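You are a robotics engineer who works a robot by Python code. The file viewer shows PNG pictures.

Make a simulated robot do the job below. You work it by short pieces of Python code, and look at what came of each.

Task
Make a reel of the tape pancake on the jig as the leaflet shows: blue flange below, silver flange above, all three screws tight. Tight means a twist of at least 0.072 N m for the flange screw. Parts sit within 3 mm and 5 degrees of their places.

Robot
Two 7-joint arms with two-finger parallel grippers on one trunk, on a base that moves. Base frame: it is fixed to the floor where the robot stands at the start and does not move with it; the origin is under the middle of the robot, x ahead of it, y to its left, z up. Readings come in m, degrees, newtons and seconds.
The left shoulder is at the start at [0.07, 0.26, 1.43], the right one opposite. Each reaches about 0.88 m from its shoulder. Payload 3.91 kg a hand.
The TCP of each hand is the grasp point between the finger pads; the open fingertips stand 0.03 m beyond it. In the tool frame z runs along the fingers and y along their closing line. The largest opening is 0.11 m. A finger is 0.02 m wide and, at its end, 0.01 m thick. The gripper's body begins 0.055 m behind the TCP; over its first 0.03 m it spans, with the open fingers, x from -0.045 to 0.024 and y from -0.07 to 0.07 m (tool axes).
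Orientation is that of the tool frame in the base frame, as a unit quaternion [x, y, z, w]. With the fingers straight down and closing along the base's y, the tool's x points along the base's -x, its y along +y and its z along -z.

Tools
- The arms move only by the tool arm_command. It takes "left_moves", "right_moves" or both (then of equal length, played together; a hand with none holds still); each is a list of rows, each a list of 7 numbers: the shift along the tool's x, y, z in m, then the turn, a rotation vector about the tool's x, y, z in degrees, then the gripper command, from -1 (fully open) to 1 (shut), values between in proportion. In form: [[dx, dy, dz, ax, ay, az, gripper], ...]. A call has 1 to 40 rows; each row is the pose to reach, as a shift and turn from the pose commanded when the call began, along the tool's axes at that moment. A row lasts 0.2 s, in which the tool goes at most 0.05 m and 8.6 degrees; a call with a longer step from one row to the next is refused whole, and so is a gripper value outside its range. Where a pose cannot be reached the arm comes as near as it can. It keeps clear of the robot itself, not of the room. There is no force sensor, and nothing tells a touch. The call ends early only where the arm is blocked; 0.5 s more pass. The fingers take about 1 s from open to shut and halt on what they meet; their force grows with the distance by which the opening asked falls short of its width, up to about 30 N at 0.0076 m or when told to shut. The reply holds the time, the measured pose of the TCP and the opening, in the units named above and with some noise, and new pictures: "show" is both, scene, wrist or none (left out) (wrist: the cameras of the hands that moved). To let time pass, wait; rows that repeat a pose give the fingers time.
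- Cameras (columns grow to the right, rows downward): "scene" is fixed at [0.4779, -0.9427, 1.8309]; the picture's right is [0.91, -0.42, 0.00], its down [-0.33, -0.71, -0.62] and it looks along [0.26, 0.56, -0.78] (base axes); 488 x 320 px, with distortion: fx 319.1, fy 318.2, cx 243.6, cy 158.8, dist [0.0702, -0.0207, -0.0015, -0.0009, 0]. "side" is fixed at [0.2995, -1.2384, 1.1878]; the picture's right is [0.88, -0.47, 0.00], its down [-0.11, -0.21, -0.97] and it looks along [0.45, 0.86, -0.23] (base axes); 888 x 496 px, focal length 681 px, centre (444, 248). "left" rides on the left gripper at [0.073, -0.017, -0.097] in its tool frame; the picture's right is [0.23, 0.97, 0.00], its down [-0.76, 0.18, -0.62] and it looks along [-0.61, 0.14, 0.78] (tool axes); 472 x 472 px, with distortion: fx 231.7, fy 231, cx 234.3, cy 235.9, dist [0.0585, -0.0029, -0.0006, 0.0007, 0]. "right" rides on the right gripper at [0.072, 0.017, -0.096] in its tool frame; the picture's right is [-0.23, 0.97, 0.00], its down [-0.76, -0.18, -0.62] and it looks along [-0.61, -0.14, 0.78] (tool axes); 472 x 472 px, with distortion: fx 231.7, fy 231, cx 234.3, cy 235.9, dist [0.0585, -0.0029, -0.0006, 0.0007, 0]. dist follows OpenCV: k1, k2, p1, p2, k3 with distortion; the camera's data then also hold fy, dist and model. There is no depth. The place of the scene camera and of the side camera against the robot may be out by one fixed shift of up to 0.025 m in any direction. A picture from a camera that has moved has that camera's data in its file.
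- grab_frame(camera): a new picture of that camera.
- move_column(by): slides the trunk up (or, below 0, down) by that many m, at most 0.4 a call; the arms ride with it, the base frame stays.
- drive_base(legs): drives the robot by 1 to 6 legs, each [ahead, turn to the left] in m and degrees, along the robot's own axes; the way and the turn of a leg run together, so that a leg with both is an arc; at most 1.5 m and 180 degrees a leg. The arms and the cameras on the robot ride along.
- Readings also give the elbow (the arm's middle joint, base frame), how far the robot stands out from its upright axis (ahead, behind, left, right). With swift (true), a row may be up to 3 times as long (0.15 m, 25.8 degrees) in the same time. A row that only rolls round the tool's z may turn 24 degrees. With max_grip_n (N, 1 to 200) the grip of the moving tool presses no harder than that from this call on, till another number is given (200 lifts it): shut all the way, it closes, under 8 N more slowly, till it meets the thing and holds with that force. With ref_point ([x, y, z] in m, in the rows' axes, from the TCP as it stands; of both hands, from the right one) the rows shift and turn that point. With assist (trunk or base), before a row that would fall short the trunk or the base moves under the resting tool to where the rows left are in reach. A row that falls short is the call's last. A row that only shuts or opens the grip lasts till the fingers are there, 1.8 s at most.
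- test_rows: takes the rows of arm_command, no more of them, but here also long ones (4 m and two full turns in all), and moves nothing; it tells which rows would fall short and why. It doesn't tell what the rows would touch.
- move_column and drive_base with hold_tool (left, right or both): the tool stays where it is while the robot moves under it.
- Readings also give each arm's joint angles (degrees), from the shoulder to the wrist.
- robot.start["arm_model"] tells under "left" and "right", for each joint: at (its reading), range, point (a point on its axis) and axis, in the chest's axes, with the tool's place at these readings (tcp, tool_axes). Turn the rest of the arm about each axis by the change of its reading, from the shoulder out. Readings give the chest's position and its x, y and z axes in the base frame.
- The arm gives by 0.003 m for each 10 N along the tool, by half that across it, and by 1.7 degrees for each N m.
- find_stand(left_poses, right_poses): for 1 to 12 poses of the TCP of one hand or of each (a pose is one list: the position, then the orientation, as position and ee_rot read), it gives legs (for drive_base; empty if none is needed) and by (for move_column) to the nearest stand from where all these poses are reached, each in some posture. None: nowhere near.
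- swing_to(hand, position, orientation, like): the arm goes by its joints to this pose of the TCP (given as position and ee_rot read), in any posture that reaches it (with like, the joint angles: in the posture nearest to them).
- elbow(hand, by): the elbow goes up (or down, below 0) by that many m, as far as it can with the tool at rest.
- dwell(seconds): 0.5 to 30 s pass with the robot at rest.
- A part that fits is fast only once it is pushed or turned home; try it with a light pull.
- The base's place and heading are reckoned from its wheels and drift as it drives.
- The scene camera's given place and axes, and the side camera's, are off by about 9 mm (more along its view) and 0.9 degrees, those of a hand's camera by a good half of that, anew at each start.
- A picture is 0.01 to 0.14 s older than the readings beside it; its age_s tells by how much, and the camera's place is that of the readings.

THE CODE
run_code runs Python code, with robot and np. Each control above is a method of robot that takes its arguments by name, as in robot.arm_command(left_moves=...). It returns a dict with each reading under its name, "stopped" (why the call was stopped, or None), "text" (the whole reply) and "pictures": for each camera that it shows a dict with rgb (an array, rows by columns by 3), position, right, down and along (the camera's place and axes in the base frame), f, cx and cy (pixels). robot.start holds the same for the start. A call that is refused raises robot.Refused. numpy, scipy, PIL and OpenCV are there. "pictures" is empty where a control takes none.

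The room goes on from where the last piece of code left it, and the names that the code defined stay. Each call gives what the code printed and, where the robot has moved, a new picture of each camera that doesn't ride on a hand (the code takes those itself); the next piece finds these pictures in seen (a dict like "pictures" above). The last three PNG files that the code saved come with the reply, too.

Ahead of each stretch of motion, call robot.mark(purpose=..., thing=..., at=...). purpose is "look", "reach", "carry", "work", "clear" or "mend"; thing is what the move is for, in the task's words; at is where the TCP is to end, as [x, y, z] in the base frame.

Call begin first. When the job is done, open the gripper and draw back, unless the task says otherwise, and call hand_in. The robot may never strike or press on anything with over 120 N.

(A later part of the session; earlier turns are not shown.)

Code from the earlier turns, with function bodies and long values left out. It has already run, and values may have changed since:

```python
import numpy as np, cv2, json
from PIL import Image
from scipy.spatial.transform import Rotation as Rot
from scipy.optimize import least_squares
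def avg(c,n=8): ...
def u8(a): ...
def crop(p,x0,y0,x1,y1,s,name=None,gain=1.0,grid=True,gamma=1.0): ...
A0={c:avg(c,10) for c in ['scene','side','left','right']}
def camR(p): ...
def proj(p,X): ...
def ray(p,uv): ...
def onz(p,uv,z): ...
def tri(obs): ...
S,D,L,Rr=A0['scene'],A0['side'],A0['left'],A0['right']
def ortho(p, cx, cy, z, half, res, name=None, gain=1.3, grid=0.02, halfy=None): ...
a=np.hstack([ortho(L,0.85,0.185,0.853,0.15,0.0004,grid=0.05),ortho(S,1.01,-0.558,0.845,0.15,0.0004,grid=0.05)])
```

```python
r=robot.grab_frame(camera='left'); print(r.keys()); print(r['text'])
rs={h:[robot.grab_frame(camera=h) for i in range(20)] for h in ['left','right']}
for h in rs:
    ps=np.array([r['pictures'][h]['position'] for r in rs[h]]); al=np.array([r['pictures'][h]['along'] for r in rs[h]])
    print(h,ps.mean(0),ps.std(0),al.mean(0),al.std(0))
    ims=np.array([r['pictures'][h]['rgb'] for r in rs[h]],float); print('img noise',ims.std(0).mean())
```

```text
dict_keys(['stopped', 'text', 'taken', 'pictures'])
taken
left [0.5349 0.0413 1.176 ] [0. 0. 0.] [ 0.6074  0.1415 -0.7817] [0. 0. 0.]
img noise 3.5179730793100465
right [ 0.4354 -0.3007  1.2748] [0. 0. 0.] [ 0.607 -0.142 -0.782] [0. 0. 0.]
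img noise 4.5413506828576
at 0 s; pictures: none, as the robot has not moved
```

```python
from scipy.ndimage import map_coordinates
def ortn(M):
    U,S_,Vt=np.linalg.svd(M); return U@Vt
NOM={'left':(np.array([0.0727,-0.0168,-0.0968]),ortn(np.array([[0.22755,0.9738,0],[-0.76135,0.17795,-0.6235],[-0.6072,0.14175,0.78185]]))),
     'right':(np.array([0.0718,0.0170,-0.0964]),ortn(np.array([[-0.22755,0.9738,0],[-0.76135,-0.17795,-0.6235],[-0.6072,-0.14175,0.78185]])))}
def toolpose(p,h):
    # tool pose out of the picture's camera data
    Rc=camR(p); t,Rn=NOM[h]
    Rt=Rc.T@Rn
    return p['position']-Rt@t,Rt
for c in A0: A0[c]['cam']=c
PAR={};SIG={};PRI={}
def par(n,v,s=None):
    PAR[n]=np.atleast_1d(np.array(v,float)); PRI[n]=PAR[n].copy()
    SIG[n]=np.ones(len(PAR[n]))*(1.0 if s is None else np.array(s,float))
for c in ['scene','side']: par('c_'+c,np.zeros(6),[0.015]*3+[0.01]*3)
for c in ['left','right']: par('c_'+c,np.zeros(6),[0.003]*3+[0.006]*3)
def cor(p,Q=None):
    Q=Q or PAR
    d=Q['c_'+p['cam']]; R=camR(p); q=dict(p)
    pos=p['position']+R.T@d[:3]; R2=Rot.from_rotvec(d[3:]).as_matrix().T@R
    if p.get('stand'):
        b=Q['b_'+p['stand']]; Rb=Rot.from_rotvec(b[3:]).as_matrix(); o=np.array([0.68,-0.245,0.85])
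        pos=o+Rb@(pos-o)+b[:3]; R2=R2@Rb.T
    q['position']=pos; q['right'],q['down'],q['along']=R2
    return q
def solve(resfun,names,verbose=True,loss='soft_l1'):
    sl={};i=0
    for n in names: sl[n]=slice(i,i+len(PAR[n])); i+=len(PAR[n])
    x0=np.concatenate([PAR[n] for n in names]); pr=np.concatenate([PRI[n] for n in names]); sg=np.concatenate([SIG[n] for n in names])
    def f(x):
        Q=dict(PAR)
        for n in names: Q[n]=x[sl[n]]
        r=resfun(Q)
        if loss=='soft_l1': r=np.sign(r)*np.sqrt(2*(np.sqrt(1+r*r)-1)+1e-18)
        elif loss=='cauchy': r=np.sign(r)*np.sqrt(np.log1p(r*r)+1e-18)
        return np.concatenate([r,(x-pr)/sg])
    s=least_squares(f,x0,x_scale=np.minimum(sg,0.01),max_nfev=30)
    cov=np.linalg.pinv(s.jac.T@s.jac); sd=np.sqrt(np.diag(cov))
    for n in names:
        PAR[n]=s.x[sl[n]].copy()
        if verbose: print(n,PAR[n],'+-',sd[sl[n]])
    return s
pts={'sp':[(S,(213,165.5)),(D,(355.5,288)),(Rr,(287.7,194.7))],
'pp':[(S,(171,123)),(D,(266.5,262.5)),(L,(227.5,121))],
'bp':[(S,(214,88)),(D,(362.5,237.5)),(L,(267,271.5))],
'svp':[(S,(336,204.5)),(D,(655,324.5))],
's1':[(S,(229.5,214.5)),(D,(393.7,343.5)),(Rr,(189,200.3))],
's2':[(S,(234.3,221)),(D,(407,350)),(Rr,(177.2,205))],
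's3':[(S,(239.2,227.7)),(D,(421,357)),(Rr,(165.5,209.8))],
'tip':[(S,(264.5,221.5)),(D,(484,362.5)),(Rr,(180,235.3))],
'lc':[(S,(289,183)),(D,(537.5,324))],
'lcl':[(S,(225.5,119)),(D,(386,270)),(L,(179,238.5)),(Rr,(395,221.5))],
'lt':[(S,(254,55)),(D,(443,137))],'lt2':[(S,(332.5,116)),(D,(606,149.5))],
'tab':[(S,(227.5,189.5)),(D,(388,331.5)),(Rr,(242,199.5))],
'tab2':[(L,(74,120)),(Rr,(329.5,165.5))],
'h1':[(L,(220.6,160)),(Rr,(459.5,143)),(S,(181.8,119)),(D,(291,259.3))],
'h2':[(L,(196,91.3)),(Rr,(445,104)),(S,(169,131)),(D,(259.5,268.7))]}
for k in pts: par('p_'+k,tri(pts[k])[0])
def rf(Q):
    return np.concatenate([(proj(cor(p,Q),Q['p_'+k])[0]-uv)/0.5 for k in pts for p,uv in pts[k]])
s=solve(rf,list(PAR))
for k in pts: print(k,[np.round(proj(cor(p),PAR['p_'+k])[0]-uv,1) for p,uv in pts[k]])
a=crop(A0['left'],60,160,160,300,7,gain=2.0); b=crop(A0['left'],300,190,400,330,7,gain=2.0)
Image.fromarray(np.hstack([a,b])).save('a.png')
a=crop(A0['right'],75,190,175,330,7,gain=2.0); b=crop(A0['right'],300,160,400,300,7,gain=2.0)
Image.fromarray(np.hstack([a,b])).save('b.png')
for h in ['left','right']:
    t,R=toolpose(A0[h],h); print(h,t,Rot.from_matrix(R).as_quat())
    for sy in (-1,1): print(proj(cor(A0[h]),[t+R@np.array([sx*0.01,sy*0.055,0.03]) for sx in (-1,1)]))
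```

```text
c_scene [-0.0017  0.0012  0.0086 -0.0097  0.0034  0.0028] +- [0.0078 0.008  0.0086 0.006  0.0059 0.0051]
c_side [ 0.0118  0.0139  0.0083  0.011   0.0005 -0.0054] +- [0.0063 0.0068 0.0092 0.0052 0.0044 0.0059]
c_left [-0.0013 -0.002   0.004   0.0046 -0.0013  0.0044] +- [0.0027 0.0026 0.0026 0.0053 0.0054 0.0047]
c_right [ 0.0005  0.0018 -0.0053 -0.0023  0.0069 -0.0016] +- [0.0026 0.0025 0.0025 0.0047 0.0044 0.0039]
p_sp [ 0.6785 -0.2447  0.867 ] +- [0.0032 0.0029 0.0042]
p_pp [0.6056 0.0477 0.8521] +- [0.0029 0.0032 0.0046]
p_bp [0.8549 0.1804 0.8532] +- [0.0048 0.0048 0.0049]
p_svp [ 1.0013 -0.5734  0.8569] +- [0.0061 0.0051 0.0054]
p_s1 [ 0.6562 -0.4476  0.8455] +- [0.0033 0.0037 0.0045]
p_s2 [ 0.6621 -0.4767  0.8452] +- [0.0034 0.0039 0.0045]
p_s3 [ 0.668  -0.5062  0.845 ] +- [0.0034 0.0041 0.0045]
p_tip [ 0.7586 -0.5119  0.8227] +- [0.0039 0.0042 0.0047]
p_lc [ 0.9178 -0.41    0.8201] +- [0.0052 0.0046 0.0051]
p_lcl [ 0.835  -0.0004  0.822 ] +- [0.0042 0.0034 0.0047]
p_lt [0.9797 0.0292 1.0837] +- [0.0057 0.0058 0.0039]
p_lt2 [ 1.0606 -0.3822  1.0853] +- [0.0066 0.0048 0.0041]
p_tab [ 0.6941 -0.3391  0.8214] +- [0.0034 0.0032 0.0045]
p_tab2 [ 0.6596 -0.1517  0.8211] +- [0.0032 0.0028 0.0048]
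p_h1 [0.6547 0.0484 0.8533] +- [0.0031 0.0033 0.0045]
p_h2 [0.5836 0.0059 0.8522] +- [0.0028 0.003  0.0043]
sp [array([-0.2, -0.1]), array([-0.1,  0.1]), array([-0. ,  0.3])]
pp [array([-0.2,  0. ]), array([-0.3,  0.1]), array([-0.1,  0.2])]
bp [array([ 0.1, -0.2]), array([ 0., -0.]), array([-0. , -0.1])]
svp [array([-0.1, -0. ]), array([ 0.1, -0. ])]
s1 [array([-0.2, -0.1]), array([ 0.2, -0. ]), array([-0. , -0.2])]
s2 [array([ 0. , -0.2]), array([-0.,  0.]), array([-0.1, -0. ])]
s3 [array([ 0.4, -0.2]), array([-0.1,  0. ]), array([-0.1, -0.1])]
tip [array([-0.2, -0.1]), array([0.1, 0. ]), array([-0.,  0.])]
lc [array([0.3, 0. ]), array([-0.1,  0. ])]
lcl [array([0.4, 0.1]), array([-0. , -0.2]), array([ 0.1, -0.2]), array([ 0., -0.])]
lt [array([0.1, 0. ]), array([-0.1, -0. ])]
lt2 [array([0.1, 0. ]), array([-0.1,  0. ])]
tab [array([-0.4,  0.3]), array([ 0.1, -0. ]), array([0.1, 0.2])]
tab2 [array([ 0.1, -0.3]), array([0. , 0.8])]
h1 [array([ 0., -0.]), array([ 0.1, -0.1]), array([0.2, 0.2]), array([ 0.2, -0.1])]
h2 [array([-0.1,  0.1]), array([ 0. , -0.3]), array([-0.3,  0.3]), array([ 0.3, -0. ])]
left [0.6076 0.0581 1.0792] [ 0.0001  1.     -0.0001  0.0001]
[[143.1595 202.5084]
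 [142.4198 171.2635]]
[[313.2694 234.5776]
 [327.5186 209.5472]]
right [ 0.5072 -0.3177  1.1784] [ 0.0001  1.     -0.     -0.0001]
[[158.6347 227.3981]
 [145.4076 203.2627]]
[[319.5002 196.1164]
 [319.8121 166.3158]]
at 0 s; pictures: a.png, b.png
```

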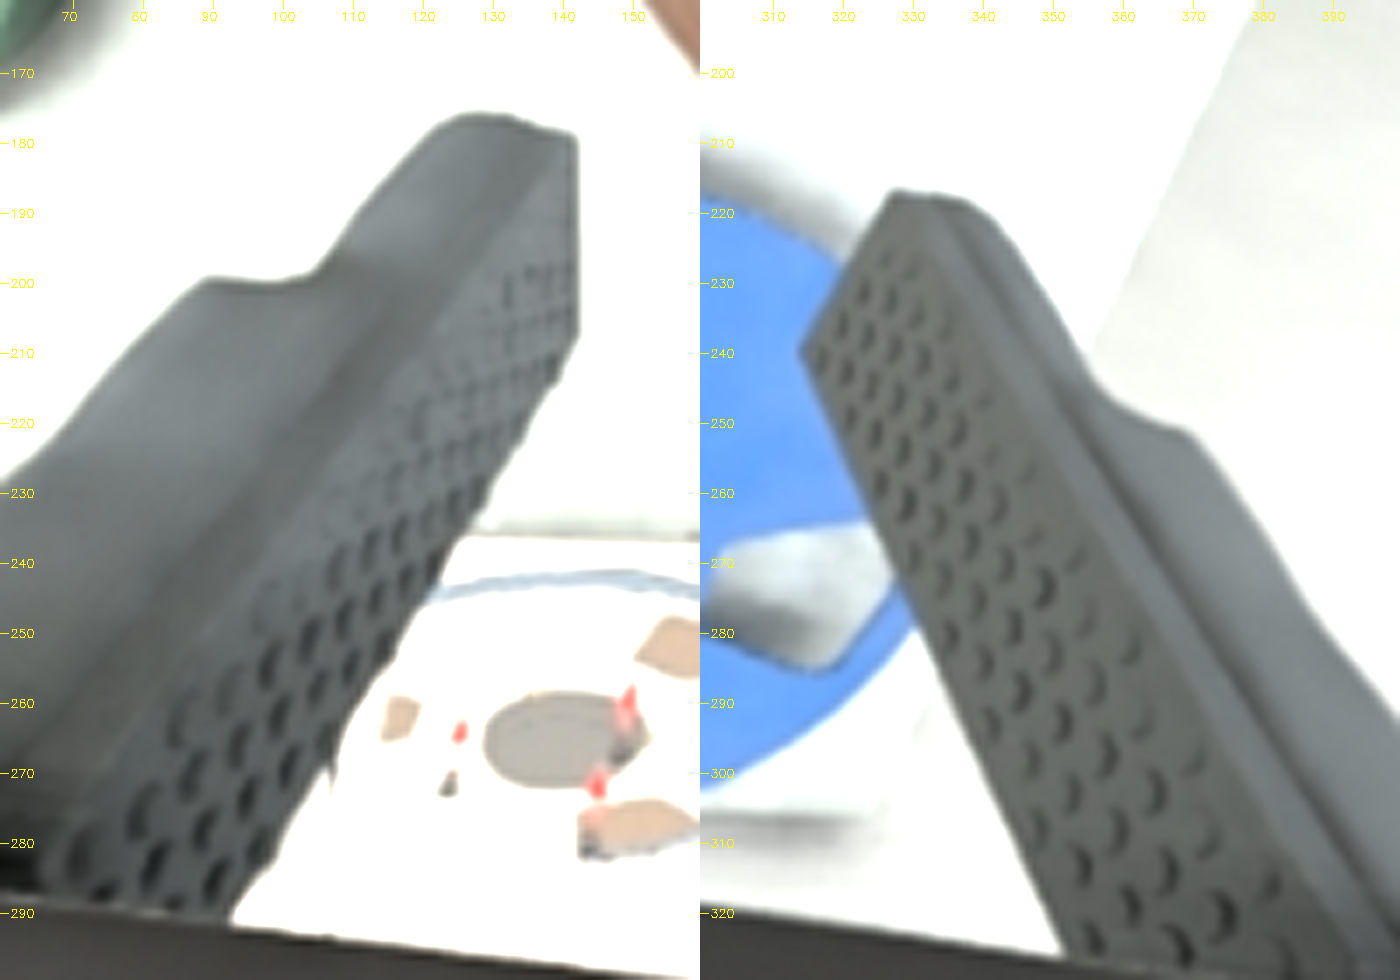

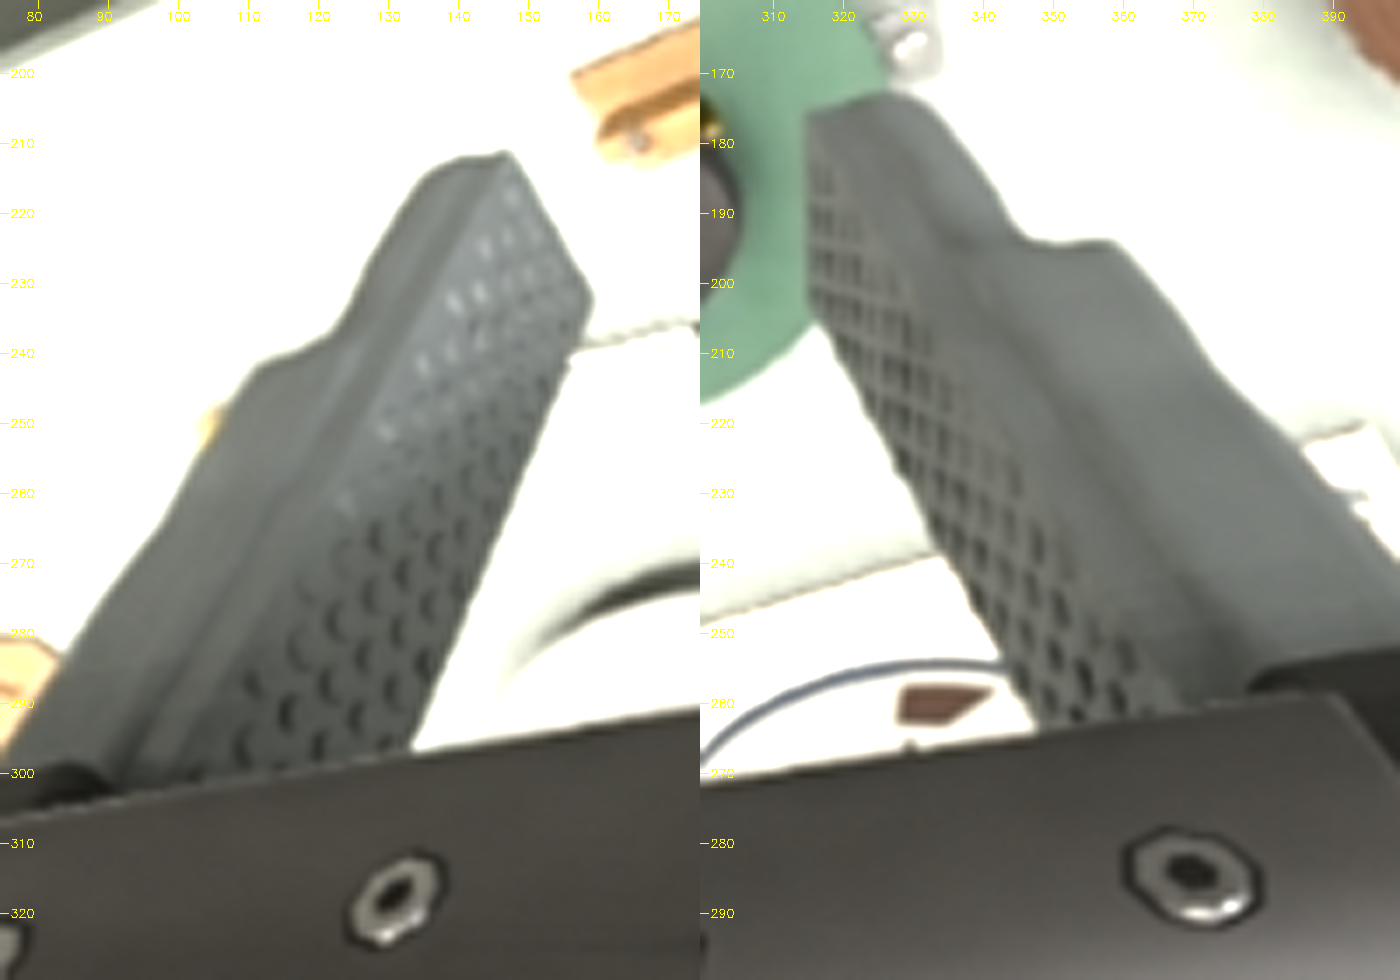

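```python
par('fing',[0.03,0.01,0.0,0.055],[0.0015,0.001,0.0005,0.0005]) # tip z, half width, x offset, half opening
par('fth',[0.007],[0.003])
def fpt(Q,sx,sy,dz=0,out=0):
    z,w,x0,o=Q['fing']; return np.array([x0+sx*w,sy*(o+out),z-dz])
TP={h:toolpose(A0[h],h) for h in ['left','right']}
FO=[('left',L,1,-1,(142.2,178.7)),('left',L,-1,-1,(142.2,207.7)),('left',L,1,1,(327.0,216.3)),('left',L,-1,1,(313.7,240)),
('right',Rr,1,-1,(147.3,210.8)),('right',Rr,-1,-1,(159.4,232.5)),('right',Rr,1,1,(314.6,175.5)),('right',Rr,-1,1,(314.8,203.3)),
('left',D,1,1,(249.3,158.7)),('left',D,-1,1,(259.9,158.3)),('right',D,1,1,(230.7,113.7))]
FL=[('left',L,-1,-1,(93,290.5)),('left',L,-1,1,(351.5,326)),('right',Rr,-1,-1,(133.3,296.5)),('right',Rr,-1,1,(348,264))]
def rfing(Q):
    r=[]
    for h,p,sx,sy,uv in FO:
        t,R=TP[h]; r.append((proj(cor(p,Q),t+R@fpt(Q,sx,sy))[0]-uv)/0.5)
    for h,p,sx,sy,uv in FL:
        t,R=TP[h]; a,b=proj(cor(p,Q),[t+R@fpt(Q,sx,sy),t+R@fpt(Q,sx,sy,0.055)]); d=(b-a)/np.linalg.norm(b-a)
        r.append([(d[0]*(uv[1]-a[1])-d[1]*(uv[0]-a[0]))/0.6])
    return np.concatenate(r)
s=solve(lambda Q:np.concatenate([rf(Q),rfing(Q)]),list(PAR))
print(np.round(rfing(PAR)*0.5,1))
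```

```text
c_scene [-0.0006 -0.0026  0.0092 -0.0134 -0.0011  0.0091] +- [0.0068 0.0067 0.0071 0.0053 0.0052 0.0039]
c_side [ 0.0099  0.0057  0.0092  0.0037 -0.0011  0.0073] +- [0.0036 0.004  0.0072 0.0026 0.002  0.0032]
c_left [-0.0013 -0.0053  0.0045  0.0057 -0.0001  0.0034] +- [0.0006 0.001  0.0012 0.0035 0.0039 0.002 ]
c_right [ 0.0022 -0.0023 -0.0103 -0.0053  0.003   0.0002] +- [0.0005 0.001  0.0013 0.0029 0.0026 0.0017]
p_sp [ 0.6741 -0.2437  0.8694] +- [0.0017 0.0012 0.0026]
p_pp [0.6016 0.0472 0.8557] +- [0.0011 0.0009 0.0021]
p_bp [0.8501 0.1794 0.8529] +- [0.0022 0.0021 0.0024]
p_svp [ 0.9962 -0.572   0.8546] +- [0.0048 0.0034 0.0038]
p_s1 [ 0.6512 -0.4465  0.8484] +- [0.0018 0.0018 0.0031]
p_s2 [ 0.657  -0.4756  0.8481] +- [0.0019 0.002  0.0031]
p_s3 [ 0.6627 -0.5051  0.8479] +- [0.002  0.0022 0.0031]
p_tip [ 0.753  -0.5113  0.8246] +- [0.0025 0.0023 0.0033]
p_lc [ 0.9125 -0.4087  0.819 ] +- [0.0038 0.0033 0.0036]
p_lcl [0.8303 0.     0.8225] +- [0.002  0.0014 0.0025]
p_lt [0.9789 0.0306 1.0811] +- [0.0036 0.0047 0.0023]
p_lt2 [ 1.059  -0.3808  1.0817] +- [0.0051 0.0036 0.0025]
p_tab [ 0.689  -0.3382  0.8239] +- [0.0019 0.0015 0.003 ]
p_tab2 [ 0.6562 -0.1503  0.8216] +- [0.0015 0.0011 0.0024]
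p_h1 [0.6502 0.0479 0.8562] +- [0.0012 0.001  0.0021]
p_h2 [0.58   0.0061 0.8557] +- [0.0011 0.0008 0.002 ]
fing [ 0.0298  0.0096 -0.0002  0.055 ] +- [0.0013 0.0001 0.0005 0.0004]
fth [0.007] +- [0.003]
[-0.3 -0.2  0.4  0.3  0.2 -0.1 -0.2 -0.2 -0.1 -0.1  0.   0.1  0.1  0.2  0.2 -0.7  0.3  0.  -0.3 -0.1  0.2 -0.3  0.1 -0.2 -0.2 -0.1]
at 0 s; pictures: none, as the robot has not moved
```

```python
for c in ['left','right']: SIG['c_'+c]=np.array([0.004,0.004,0.007,0.006,0.006,0.006])
par('tz',[0.821],[0.02])
par('jig',[0.674,-0.2437,0.841,np.radians(8)],[.02,.02,.02,.3])
par('jigd',[0.085,0.0378,0.034,0.029,0.024],[.01,.003,.005,.01,.01])
par('pan',[0.6016,0.0472,0.856,np.radians(0)],[.02,.02,.02,.3])
par('pand',[0.117,0.0572,0.0381,0.0065,0.047,0.004],[.01,.003,.002,.003,.003,.002])
par('fld',[0.1335,0.071,0.120,np.radians(16.5),0.0381],[.003,.005,.005,.05,.002])
par('blue',[0.850,0.1794,0.849,np.radians(92)],[.02,.02,.02,.3])
par('silv',[0.996,-0.572,0.849,np.radians(-80)],[.02,.02,.02,.3])
def circ(c,r,a):
    a=np.asarray(a); 
    P_=np.stack([c[0]+r*np.cos(a),c[1]+r*np.sin(a),np.full(len(a),c[2])],1)
    T=np.stack([-np.sin(a),np.cos(a),0*a],1); return P_,T
def seg(a,b,n,m=0.15):
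    a=np.array(a);b=np.array(b); t=np.linspace(m,1-m,n)[:,None]
    return a+(b-a)*t,np.tile((b-a)/np.linalg.norm(b-a),(n,1))
def cat(l): return np.vstack([x[0] for x in l]),np.vstack([x[1] for x in l])
def AN(n,a=0,b=360): return np.radians(np.linspace(a,b,n,endpoint=False))
def place(PT,v):
    # v = x,y,z,yaw[,tilt x,tilt y]
    R=Rot.from_euler('z',v[3]).as_matrix()
    if len(v)>4: R=Rot.from_rotvec([v[4],v[5],0]).as_matrix()@R
    return PT[0]@R.T+v[:3],PT[1]@R.T
def pol(r,a,z=0): return np.array([r*np.cos(a),r*np.sin(a),z])
def fl_rim(Q): return circ([0,0,0],Q['fld'][0],AN(120))
def fl_bore(Q): return circ([0,0,0],Q['fld'][4],np.concatenate([AN(10,-48+120*k,58+120*k) for k in range(3)]))
def fl_win(Q):
    R_,ri,ro,h,_=Q['fld']; l=[]
    for k in range(3):
        a=k*2*np.pi/3
        l+=[seg(pol(ri,a-h),pol(ro,a-h),6),seg(pol(ri,a+h),pol(ro,a+h),6),circ([0,0,0],ro,a+np.linspace(-.75,.75,8)*h),circ([0,0,0],ri,a+np.linspace(-.6,.6,4)*h)]
    return cat(l)
def pan_rim(Q): return circ([0,0,0],Q['pand'][0],AN(120))
def pan_hub(Q): return circ([0,0,0],Q['pand'][1],AN(60))
def pan_bore(Q): return circ([0,0,0],Q['pand'][2],np.concatenate([AN(10,-48+120*k,58+120*k) for k in range(3)]))
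def pan_holes(Q): return cat([circ(pol(Q['pand'][4],k*2*np.pi/3),Q['pand'][5],AN(10)) for k in range(3)])
def facing(p,c):
    d=p['position'][:2]-np.array(c[:2]); return np.degrees(np.arctan2(d[1],d[0]))
def drawover(p,feats,x0,y0,x1,y1,s,name=None,gain=1.3,col=(255,0,255)):
    a=crop(p,x0,y0,x1,y1,s,gain=gain); q=cor(p)
    for f in feats:
        X=f(PAR)[0] if callable(f) else f
        for u,v in proj(q,X):
            if x0<u<x1 and y0<v<y1: cv2.circle(a,(int(round((u-x0+.5)*s-.5)),int(round((v-y0+.5)*s-.5))),1,col,-1)
    if name: Image.fromarray(a).save(name)
    return a
def F(fn,obj): return lambda Q: place(fn(Q),Q[obj])
def jig_feats(p):
    a=facing(cor(p),PAR['jig'])
    return [lambda Q:circ(Q['jig'][:3],Q['jigd'][0],AN(90)),
            lambda Q:circ([*Q['jig'][:2],Q['tz'][0]],Q['jigd'][0],AN(24,a-60,a+60)),
            lambda Q:circ(Q['jig'][:3],Q['jigd'][1],AN(16,a-65,a+65)),
            lambda Q:circ([*Q['jig'][:2],Q['jig'][2]+Q['jigd'][3]],Q['jigd'][2],AN(36))]
def allf(p): return [F(fl_rim,'blue'),F(fl_win,'blue'),F(fl_bore,'blue'),F(fl_rim,'silv'),F(fl_win,'silv'),F(fl_bore,'silv'),F(pan_rim,'pan'),F(pan_hub,'pan'),F(pan_bore,'pan'),F(pan_holes,'pan')]+jig_feats(p)
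drawover(L,allf(L),0,0,360,320,4,'a.png');drawover(D,allf(D),190,210,780,390,2.5,'b.png');drawover(S,allf(S),140,50,400,290,5,'c.png');
```

```text
at 0 s; pictures: a.png, b.png, c.png
```

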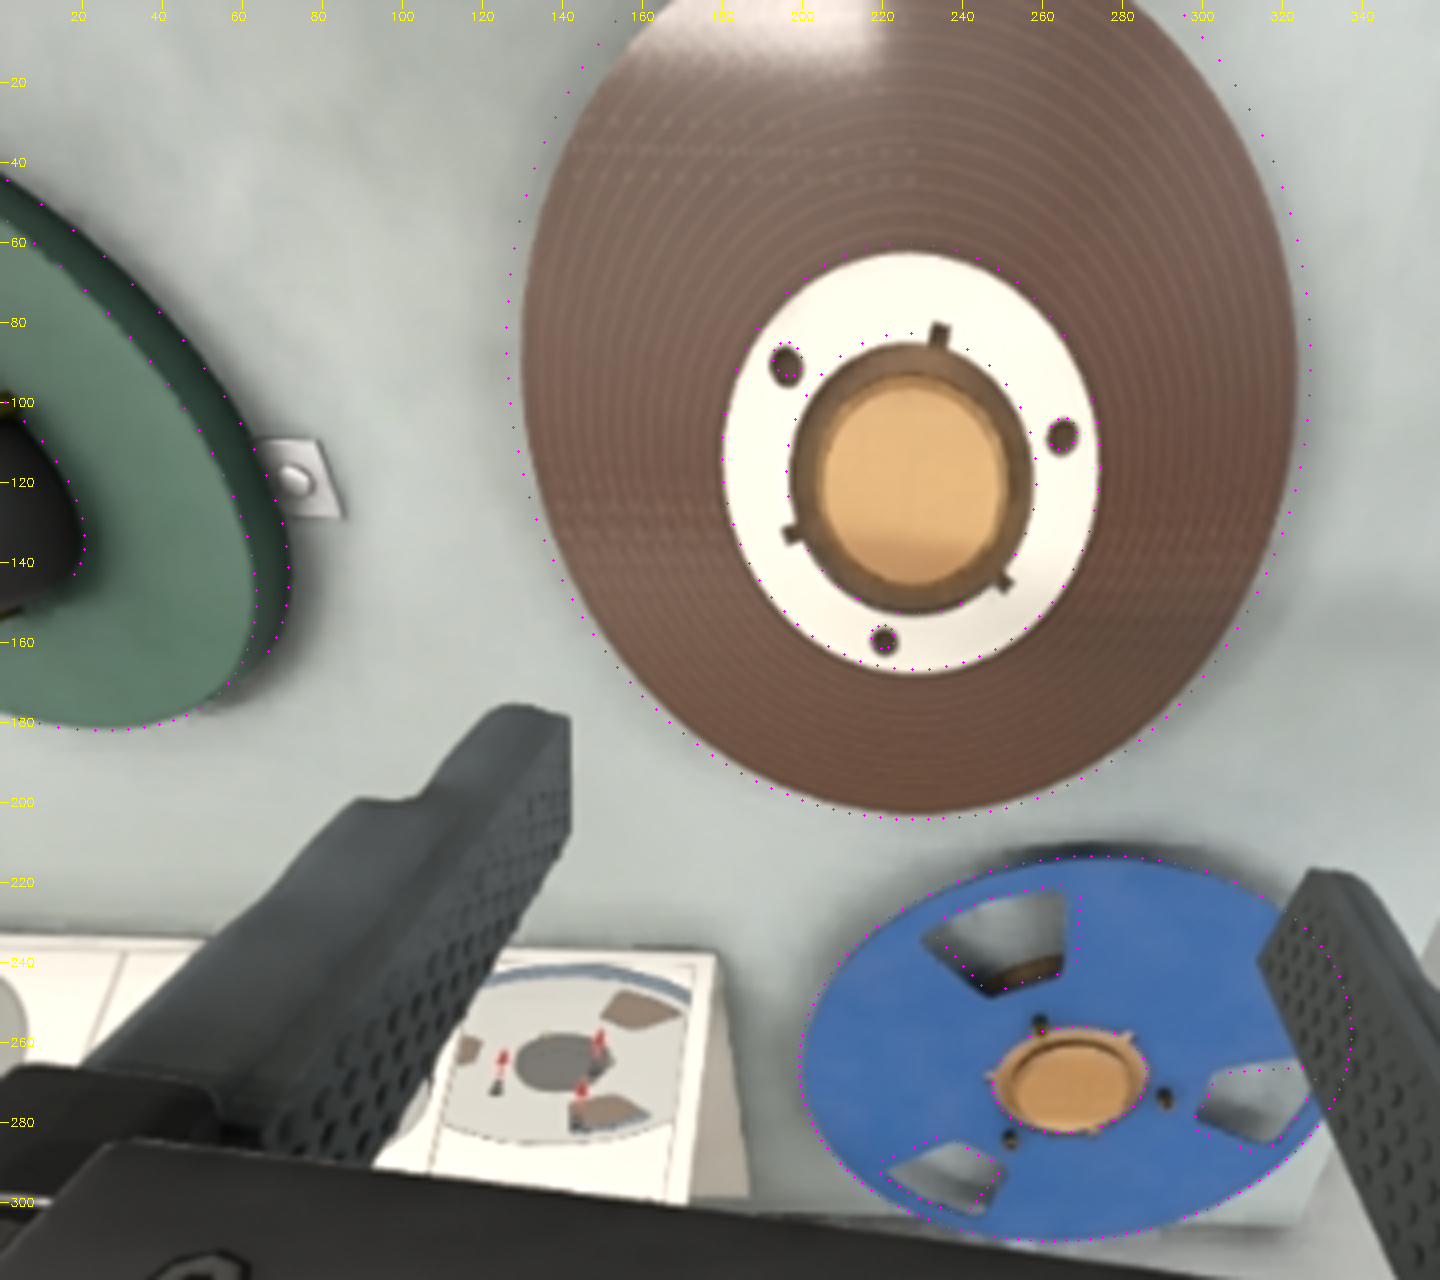

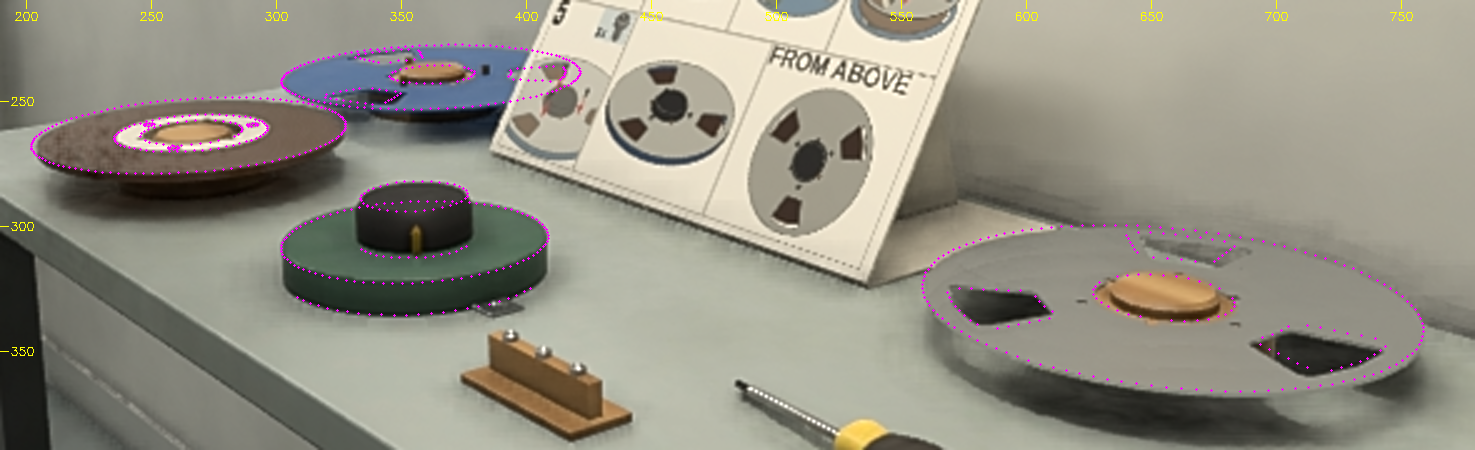

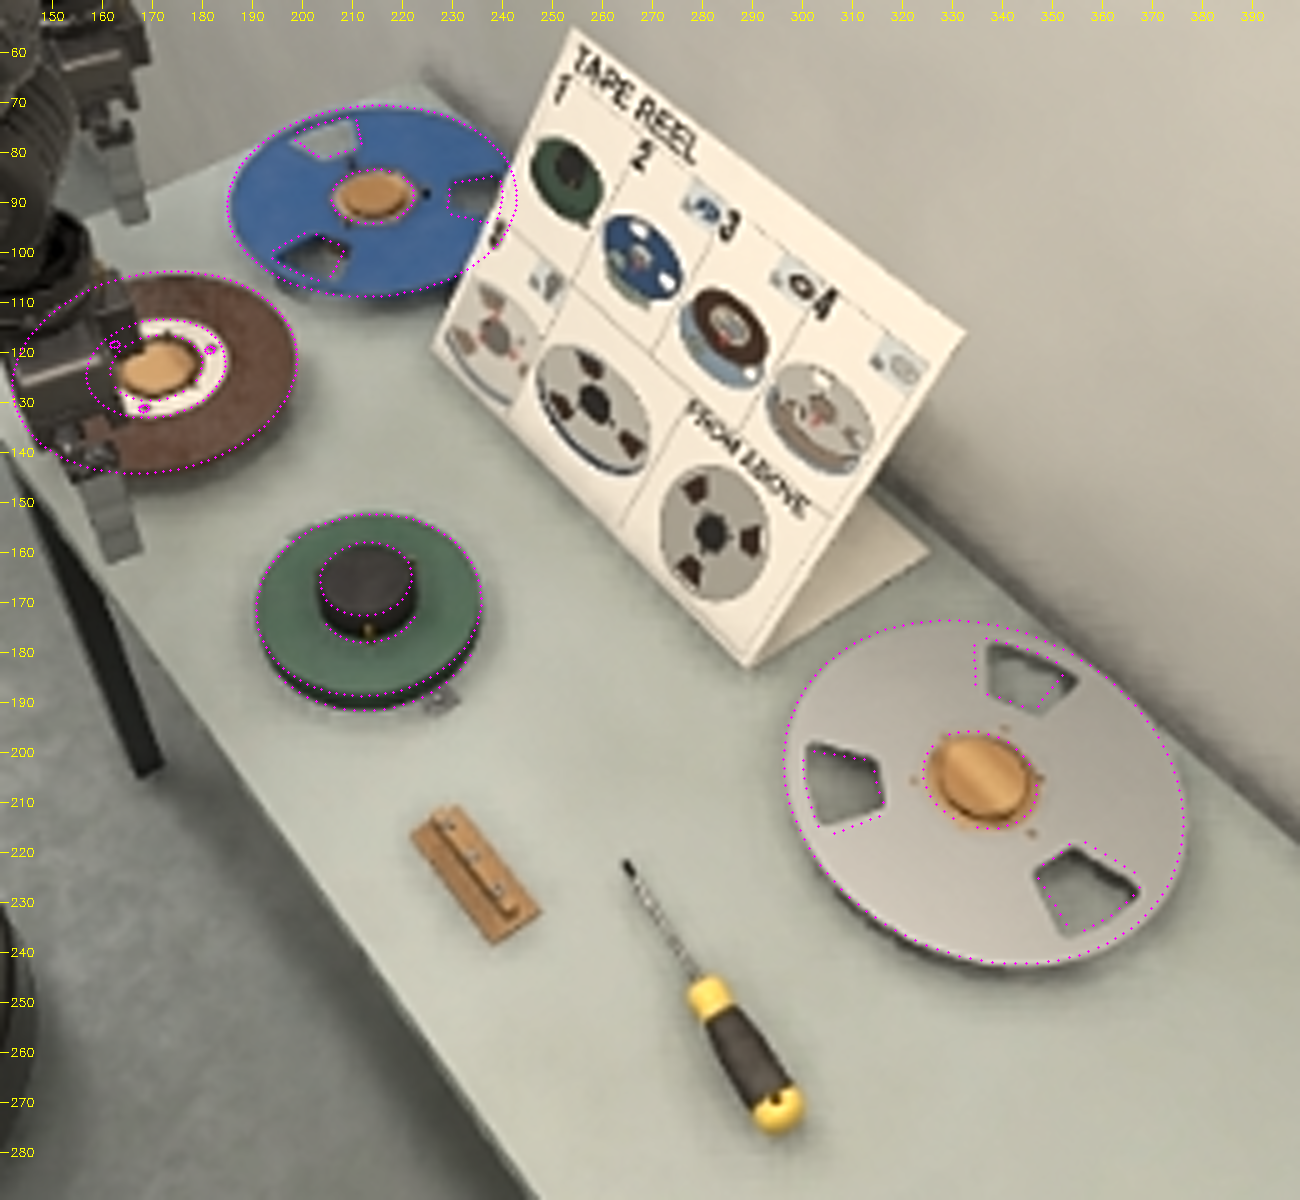

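```python
def polymask(shape,polys):
    m=np.ones(shape[:2],np.uint8)
    for pl in polys: cv2.fillPoly(m,[np.array(pl,np.int32)],0)
    return m
BODY={'left':[(0,264),(25,264),(28,280),(440,327),(472,370),(472,472),(0,472)],'right':[(0,380),(55,298),(390,250),(436,268),(472,360),(472,472),(0,472)]}
FOPEN={'left':[[(15,270),(85,195),(122,172),(146,174),(146,210),(95,296)],[(310,240),(325,212),(342,215),(375,248),(425,330),(348,330)]],
       'right':[[(68,305),(108,238),(135,208),(150,207),(163,232),(135,300)],[(311,172),(333,168),(362,190),(412,252),(400,265),(346,268),(311,205)]]}
L['mask']=polymask(L['rgb'].shape,[BODY['left']]+FOPEN['left']); Rr['mask']=polymask(Rr['rgb'].shape,[BODY['right']]+FOPEN['right'])
LEAF={'scene':[(252,52),(336,115),(314,147),(328,160),(289,186),(222,119)],'side':[(441,134),(609,147),(572,290),(615,300),(538,327),(383,271)]}
S['mask']=polymask(S['rgb'].shape,[LEAF['scene'],[(0,0),(172,0),(172,96),(163,98),(170,116),(163,130),(170,163),(158,165),(140,135),(0,160)]])
D['mask']=polymask(D['rgb'].shape,[LEAF['side']])
def measure(p,fn,win=2.5,thr=6,Q=None):
    Q=Q or PAR
    q=cor(p,Q); X,T=fn(Q)
    front=((X-q['position'])@q['along'])>0.02
    uv=proj(q,X); t=proj(q,X+T*1e-4)-uv; t/=np.linalg.norm(t,axis=1,keepdims=True)+1e-12; n=np.stack([-t[:,1],t[:,0]],1)
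    H,W=p['rgb'].shape[:2]
    ok=front&(uv[:,0]>win+2)&(uv[:,0]<W-win-3)&(uv[:,1]>win+2)&(uv[:,1]<H-win-3)
    v=(X-q['position']); ok&=(v@q['along'])/np.linalg.norm(v,axis=1)>0.5
    if 'mask' in p:
        ii=np.where(ok)[0]; ok[ii]=p['mask'][np.round(uv[ii,1]).astype(int),np.round(uv[ii,0]).astype(int)]>0
    idx=np.where(ok)[0]
    if len(idx)==0: return None
    if 'spl' not in p:
        from scipy.ndimage import spline_filter
        p['spl']=[spline_filter(np.asarray(p['rgb'][...,c],float),3) for c in range(3)]
    ss=np.arange(-win-0.75,win+0.76,0.125)
    prof=0
    for dt in (-0.7,0,0.7):
        G=uv[idx,None,:]+ss[None,:,None]*n[idx,None,:]+dt*t[idx,None,:]
        prof=prof+np.stack([map_coordinates(p['spl'][c],[G[...,1],G[...,0]],order=3,prefilter=False,mode='nearest') for c in range(3)],-1)/3
    g=np.linalg.norm(prof[:,12:]-prof[:,:-12],axis=-1)/1.5; sc=ss[6:-6]
    k=np.argmax(g*np.exp(-0.5*(sc/(win*1.2))**2),1)
    out=[];ii=[]
    for j in range(len(idx)):
        kk=k[j]
        while 0<kk<len(sc)-1 and (g[j,kk+1]>g[j,kk] or g[j,kk-1]>g[j,kk]): kk+=1 if g[j,kk+1]>g[j,kk-1] else -1
        if kk==0 or kk==len(sc)-1 or g[j,kk]<thr: continue
        a,b,c=g[j,kk-1:kk+2]; o=0.5*(a-c)/(a-2*b+c-1e-9)
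        out.append(sc[kk]+o*0.125); ii.append(idx[j])
    if not ii: return None
    ii=np.array(ii); out=np.array(out)
    return dict(p=p,fn=fn,i=ii,uv=uv[ii]+n[ii]*out[:,None],n=n[ii],off=out)
def redge(M,Q,sig=0.35):
    r=[];cache={}
    for m in M:
        k=id(m['p'])
        if k not in cache: cache[k]=cor(m['p'],Q)
        uv=proj(cache[k],m['fn'](Q)[0][m['i']]); r.append(((uv-m['uv'])*m['n']).sum(1)/m.get('sig',sig))
    return np.concatenate(r)
def meas(pf,win=2.5,thr=6):
    M=[measure(p,f,win,thr) for p,fs in pf for f in fs]; return [m for m in M if m]
par('fld',[0.1335,0.070,0.120,np.radians(16.5),0.0381,np.radians(16.5)],[.003,.005,.005,.05,.002,.05])
def fl_win(Q):
    R_,ri,ro,h,_,hi=Q['fld']; l=[]
    for k in range(3):
        a=k*2*np.pi/3
        l+=[seg(pol(ri,a-hi),pol(ro,a-h),6),seg(pol(ri,a+hi),pol(ro,a+h),6),circ([0,0,0],ro,a+np.linspace(-.75,.75,8)*h),circ([0,0,0],ri,a+np.linspace(-.6,.6,4)*hi)]
    return cat(l)
PAR['pand'][0]=0.113; PAR['blue'][3]=np.radians(90); PAR['silv'][3]=np.radians(-82.5)
def pan_rimv(p):
    a=facing(cor(p),PAR['pan'])
    if p['cam'] in('left',): return [F(pan_rim,'pan')]
    return [lambda Q:circ(Q['pan'][:3],Q['pand'][0],AN(60,a+100,a+260)),lambda Q:circ(Q['pan'][:3]-[0,0,Q['pand'][3]],Q['pand'][0],AN(60,a-75,a+75))]
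BL=[F(fl_rim,'blue'),F(fl_win,'blue'),F(fl_bore,'blue')];SV=[F(fl_rim,'silv'),F(fl_win,'silv'),F(fl_bore,'silv')]
PF0=[(L,BL+pan_rimv(L)+[F(pan_hub,'pan'),F(pan_bore,'pan'),F(pan_holes,'pan')]+jig_feats(L)[:2]),
     (Rr,BL[:1]+pan_rimv(Rr)+[F(pan_hub,'pan'),F(pan_holes,'pan')]+jig_feats(Rr)),
     (S,BL[:2]+SV+pan_rimv(S)+[F(pan_hub,'pan')]+jig_feats(S)),
     (D,BL[:1]+SV[:2]+pan_rimv(D)+[F(pan_hub,'pan')]+jig_feats(D))]
for it,w in enumerate([3,2,1.5]):
    M0=meas(PF0,w)
    s=solve(lambda Q:np.concatenate([rf(Q),rfing(Q),redge(M0,Q,0.5)]),list(PAR),verbose=it==2,loss='cauchy')
for m in M0:
    r=redge([m],PAR,1); print(m['p']['cam'],len(r),np.round([np.median(r),np.median(abs(r))],2),end='; ')
drawover(L,allf(L),0,0,360,320,4,'a.png');drawover(Rr,allf(Rr),230,20,472,280,5,'b.png');
```

```text
c_scene [ 0.007   0.0104  0.0047 -0.0043 -0.0052  0.0068] +- [0.0025 0.0018 0.0025 0.0013 0.0018 0.0017]
c_side [ 0.0142  0.0115  0.0012  0.008  -0.0022  0.0052] +- [0.0019 0.0017 0.0022 0.0007 0.0013 0.0008]
c_left [-0.0017 -0.0056  0.0028  0.0021  0.0018  0.0011] +- [0.0003 0.001  0.0013 0.0013 0.0017 0.001 ]
c_right [ 0.0031 -0.0018 -0.0129 -0.0056 -0.0025  0.0016] +- [0.0003 0.001  0.0013 0.0013 0.0011 0.0011]
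p_sp [ 0.6761 -0.2448  0.8677] +- [0.0012 0.0011 0.0018]
p_pp [0.602  0.0471 0.8548] +- [0.0009 0.0007 0.0018]
p_bp [0.852  0.181  0.8531] +- [0.0016 0.0015 0.0019]
p_svp [ 0.9994 -0.5764  0.8536] +- [0.0026 0.0022 0.0021]
p_s1 [ 0.6527 -0.45    0.8461] +- [0.0012 0.0011 0.0018]
p_s2 [ 0.6587 -0.4795  0.8459] +- [0.0012 0.0011 0.0018]
p_s3 [ 0.6644 -0.5094  0.8457] +- [0.0012 0.0012 0.0018]
p_tip [ 0.755  -0.5157  0.8227] +- [0.0014 0.0012 0.0018]
p_lc [ 0.9155 -0.412   0.8179] +- [0.0024 0.0027 0.0022]
p_lcl [ 0.8328 -0.0001  0.8216] +- [0.0013 0.0009 0.0018]
p_lt [0.9803 0.0285 1.0831] +- [0.0024 0.0037 0.0019]
p_lt2 [ 1.0603 -0.3864  1.083 ] +- [0.0026 0.0023 0.0018]
p_tab [ 0.6908 -0.3404  0.8217] +- [0.0012 0.0011 0.0018]
p_tab2 [ 0.6576 -0.1512  0.8216] +- [0.0011 0.0007 0.0021]
p_h1 [0.6511 0.048  0.8554] +- [0.0009 0.0007 0.0018]
p_h2 [0.5803 0.0059 0.855 ] +- [0.0008 0.0005 0.0017]
fing [ 0.0294  0.0096 -0.0001  0.0556] +- [0.0014 0.0001 0.0005 0.0003]
fth [0.007] +- [0.003]
tz [0.8178] +- [0.0016]
jig [ 0.6752 -0.2456  0.8407  0.1396] +- [0.0008 0.0004 0.0016 0.3   ]
jigd [0.0853 0.0369 0.0333 0.0276 0.024 ] +- [0.0002 0.0003 0.0002 0.0002 0.01  ]
pan [0.6035 0.0475 0.8546 0.0156] +- [0.0007 0.0003 0.0015 0.003 ]
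pand [0.1147 0.0574 0.0379 0.0016 0.0476 0.0047] +- [0.0002 0.0001 0.0001 0.0002 0.0002 0.0001]
fld [0.1346 0.0697 0.1198 0.2969 0.038  0.2632] +- [0.0003 0.0003 0.0003 0.0031 0.0002 0.0049]
blue [0.8538 0.1827 0.8473 1.6733] +- [0.001  0.0008 0.0016 0.0026]
silv [ 1.0003 -0.5771  0.8457 -1.467 ] +- [0.0017 0.0011 0.0017 0.0029]
left 78 [-0.01  0.13]; left 66 [0.04 0.17]; left 30 [0.05 0.19]; left 100 [0.1  0.14]; left 60 [-0.02  0.09]; left 30 [-0.01  0.05]; left 30 [-0.02  0.07]; left 38 [0.06 0.2 ]; left 20 [-0.12  0.19]; right 45 [0.07 0.12]; right 13 [0.17 0.17]; right 39 [-0.2  0.2]; right 29 [0.01 0.14]; right 20 [0.06 0.18]; right 66 [0.05 0.15]; right 24 [0.12 0.13]; right 15 [-0.05  0.06]; right 34 [-0.01  0.06]; scene 90 [0.05 0.09]; scene 60 [-0.02  0.11]; scene 119 [0.05 0.09]; scene 72 [-0.04  0.13]; scene 26 [-0.05  0.08]; scene 30 [0.07 0.07]; scene 37 [0.08 0.15]; scene 37 [-0.05  0.08]; scene 85 [-0.02  0.08]; scene 24 [0.02 0.05]; scene 16 [-0.08  0.08]; scene 34 [-0.02  0.13]; side 81 [-0.1   0.17]; side 92 [-0.24  0.55]; side 71 [0.17 0.47]; side 58 [0.31 0.32]; side 55 [0.02 0.09]; side 60 [-0.02  0.24]; side 78 [-0.12  0.18]; side 22 [0.01 0.1 ]; side 16 [0.39 0.4 ]; side 34 [0.12 0.13];
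at 0 s; pictures: a.png, b.png
```

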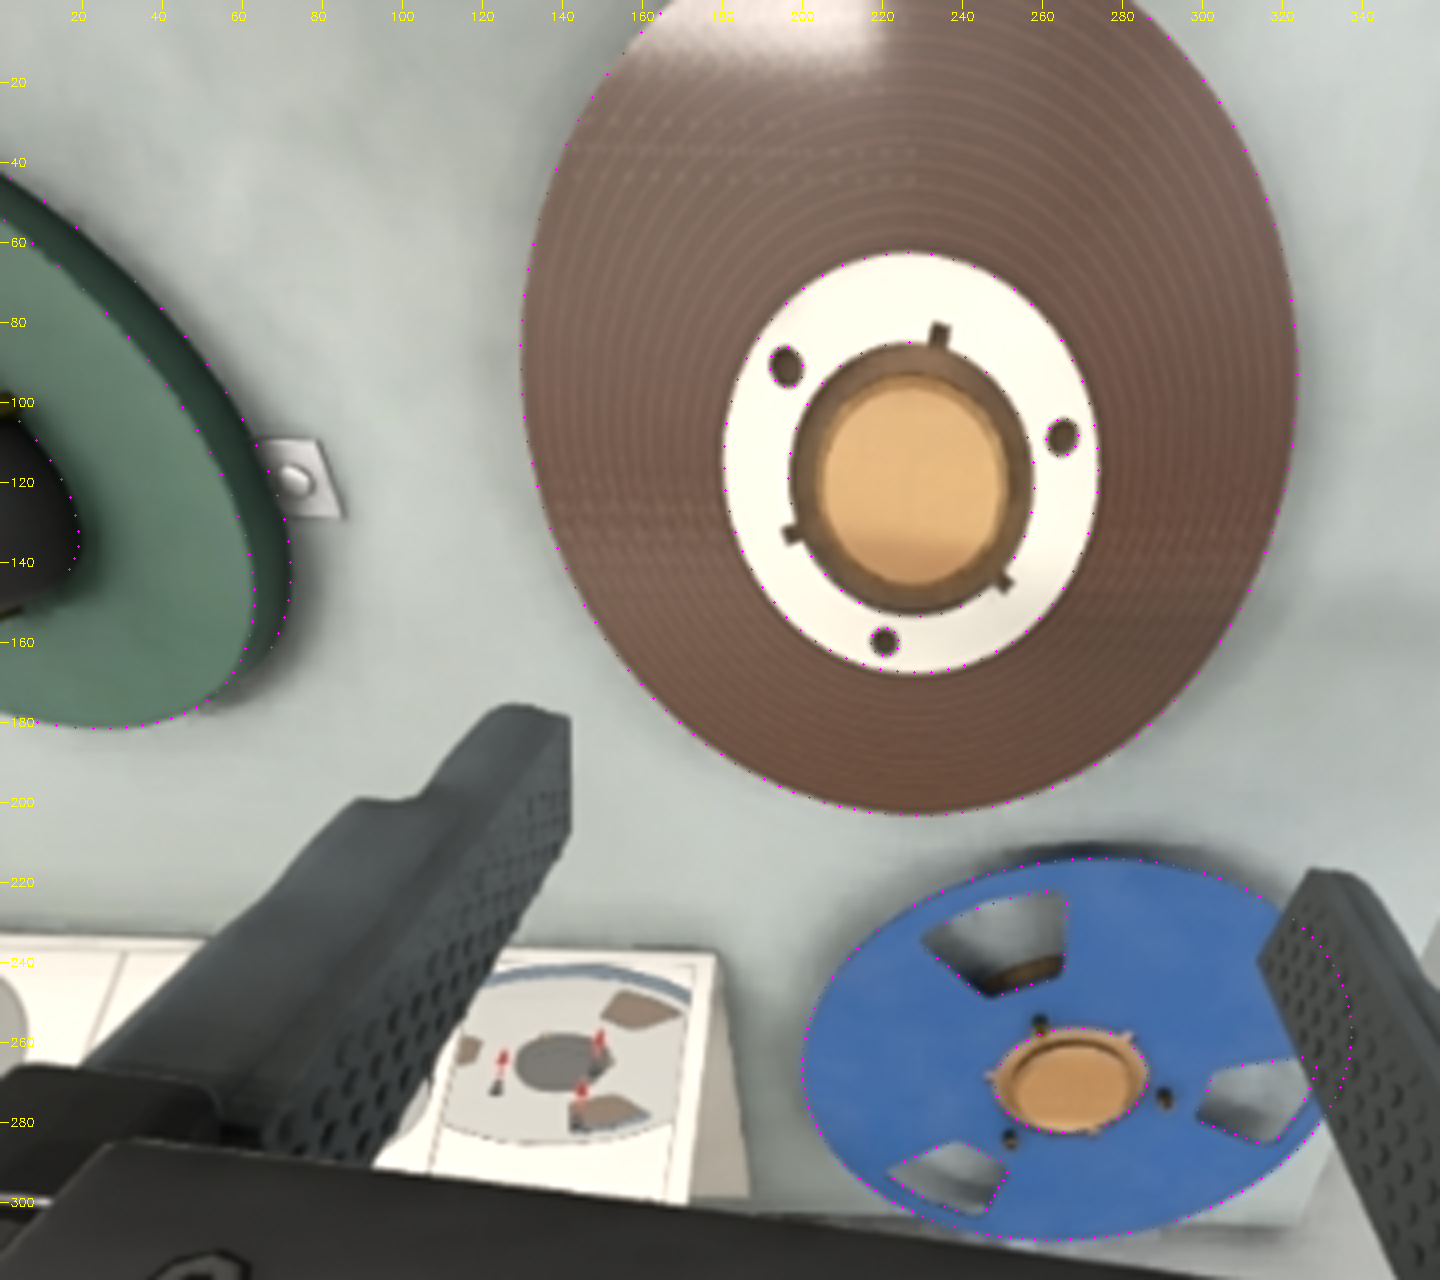

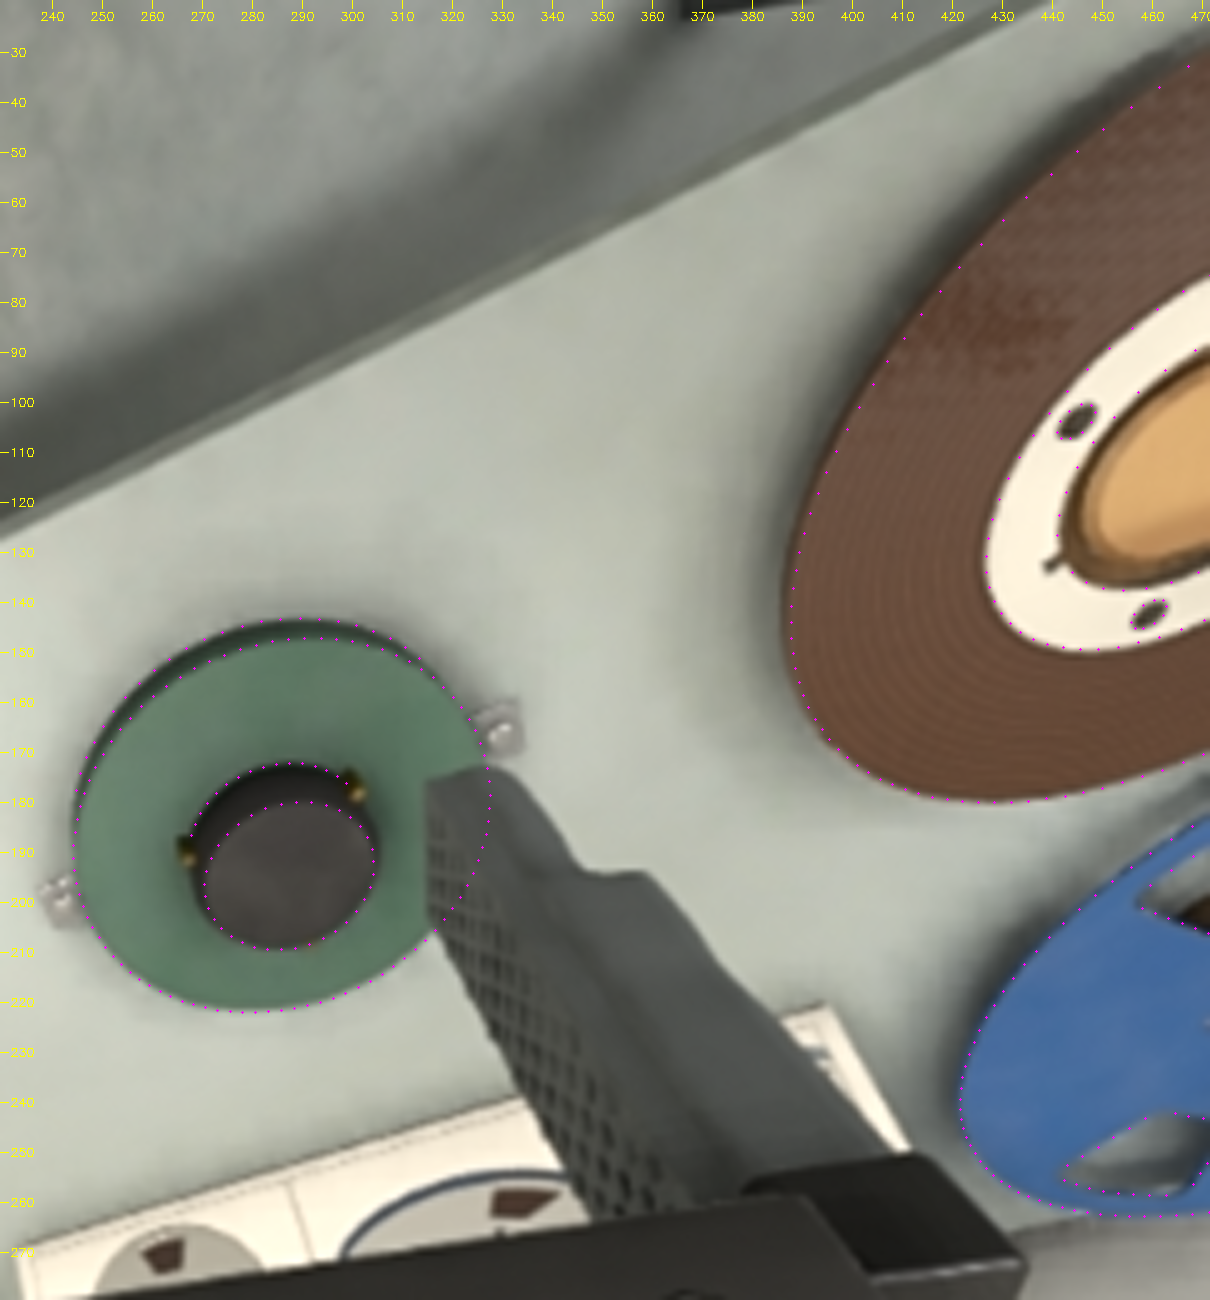

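```python
PAR['pand'][3]=0.0065
for it,w in enumerate([1.2,1.2]):
    M0=meas(PF0,w)
    s=solve(lambda Q:np.concatenate([rf(Q),rfing(Q),redge(M0,Q,0.5)]),list(PAR),verbose=False,loss='cauchy')
for n in ['c_left','c_right','fing','tz','jig','jigd','pan','pand','fld','blue','silv']: print(n,PAR[n])
X,e=tri([(cor(Rr),(267.3,191.3)),(cor(D),(356.1,300.5)),(cor(S),(213.5,175.3))]); print(X,e)
def pola(X,c): d=np.array(X)[...,:2]-c[:2]; return np.hypot(d[...,0],d[...,1]),np.degrees(np.arctan2(d[...,1],d[...,0]))
print(pola(X,PAR['jig']))
for uv in [(301,178.3),(267.3,191.3),(292,209.2)]: print(pola(onz(cor(Rr),uv,X[2])[0],PAR['jig']))
print('side base',pola(onz(cor(D),(356.3,311.7),PAR['jig'][2])[0],PAR['jig']))
tz=PAR['tz'][0]
print('table edge',onz(cor(Rr),[(140,169),(225,129.5),(400,51)],tz),onz(cor(D),[(159,267),(300,361),(523,494)],tz))
print('left edge',onz(cor(L),[(470,4),(386,178),(325,305.5)],tz))
a=crop(Rr,255,160,320,220,12,gain=2.2); b=crop(L,0,80,40,170,8,gain=2.5); c=crop(D,325,275,385,320,16,gain=2.2)
Image.fromarray(np.hstack([a,b,c])).save('a.png')
```

```text
c_left [-0.0017 -0.0057  0.0029  0.0015  0.0018  0.001 ]
c_right [ 0.003  -0.0019 -0.0129 -0.006  -0.0023  0.0015]
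fing [ 0.0294  0.0096 -0.0001  0.0556]
tz [0.8177]
jig [ 0.6754 -0.2455  0.8407  0.1396]
jigd [0.0853 0.0369 0.0333 0.0276 0.024 ]
pan [0.6037 0.0475 0.8546 0.0156]
pand [0.1147 0.0574 0.0379 0.0076 0.0476 0.0047]
fld [0.1346 0.0697 0.1199 0.2981 0.038  0.2639]
blue [0.8539 0.1827 0.8473 1.6736]
silv [ 1.0007 -0.5772  0.846  -1.4663]
[ 0.6627 -0.2833  0.8588] [array([-0.2,  0.3]), array([0. , 0.4]), array([-0.2, -0.2])]
(np.float64(0.03987933975780396), np.float64(-108.65365251774337))
(np.float64(0.03972469495751074), np.float64(130.44458755233228))
(np.float64(0.039525372428401824), np.float64(-109.56622732529593))
(np.float64(0.042399224187255634), np.float64(10.97562802109187))
side base (np.float64(0.03816493423629258), np.float64(-109.02961713921977))
table edge [[ 0.574  -0.5318  0.8177]
 [ 0.5396 -0.3406  0.8177]
 [ 0.4991 -0.0552  0.8177]] [[ 0.4273  0.2687  0.8177]
 [ 0.5431 -0.3806  0.8177]
 [ 0.6327 -0.7878  0.8177]]
left edge [[0.4533 0.27   0.8177]
 [0.6367 0.311  0.8177]
 [0.9725 0.3766 0.8177]]
at 0 s; pictures: none, as the robot has not moved
```

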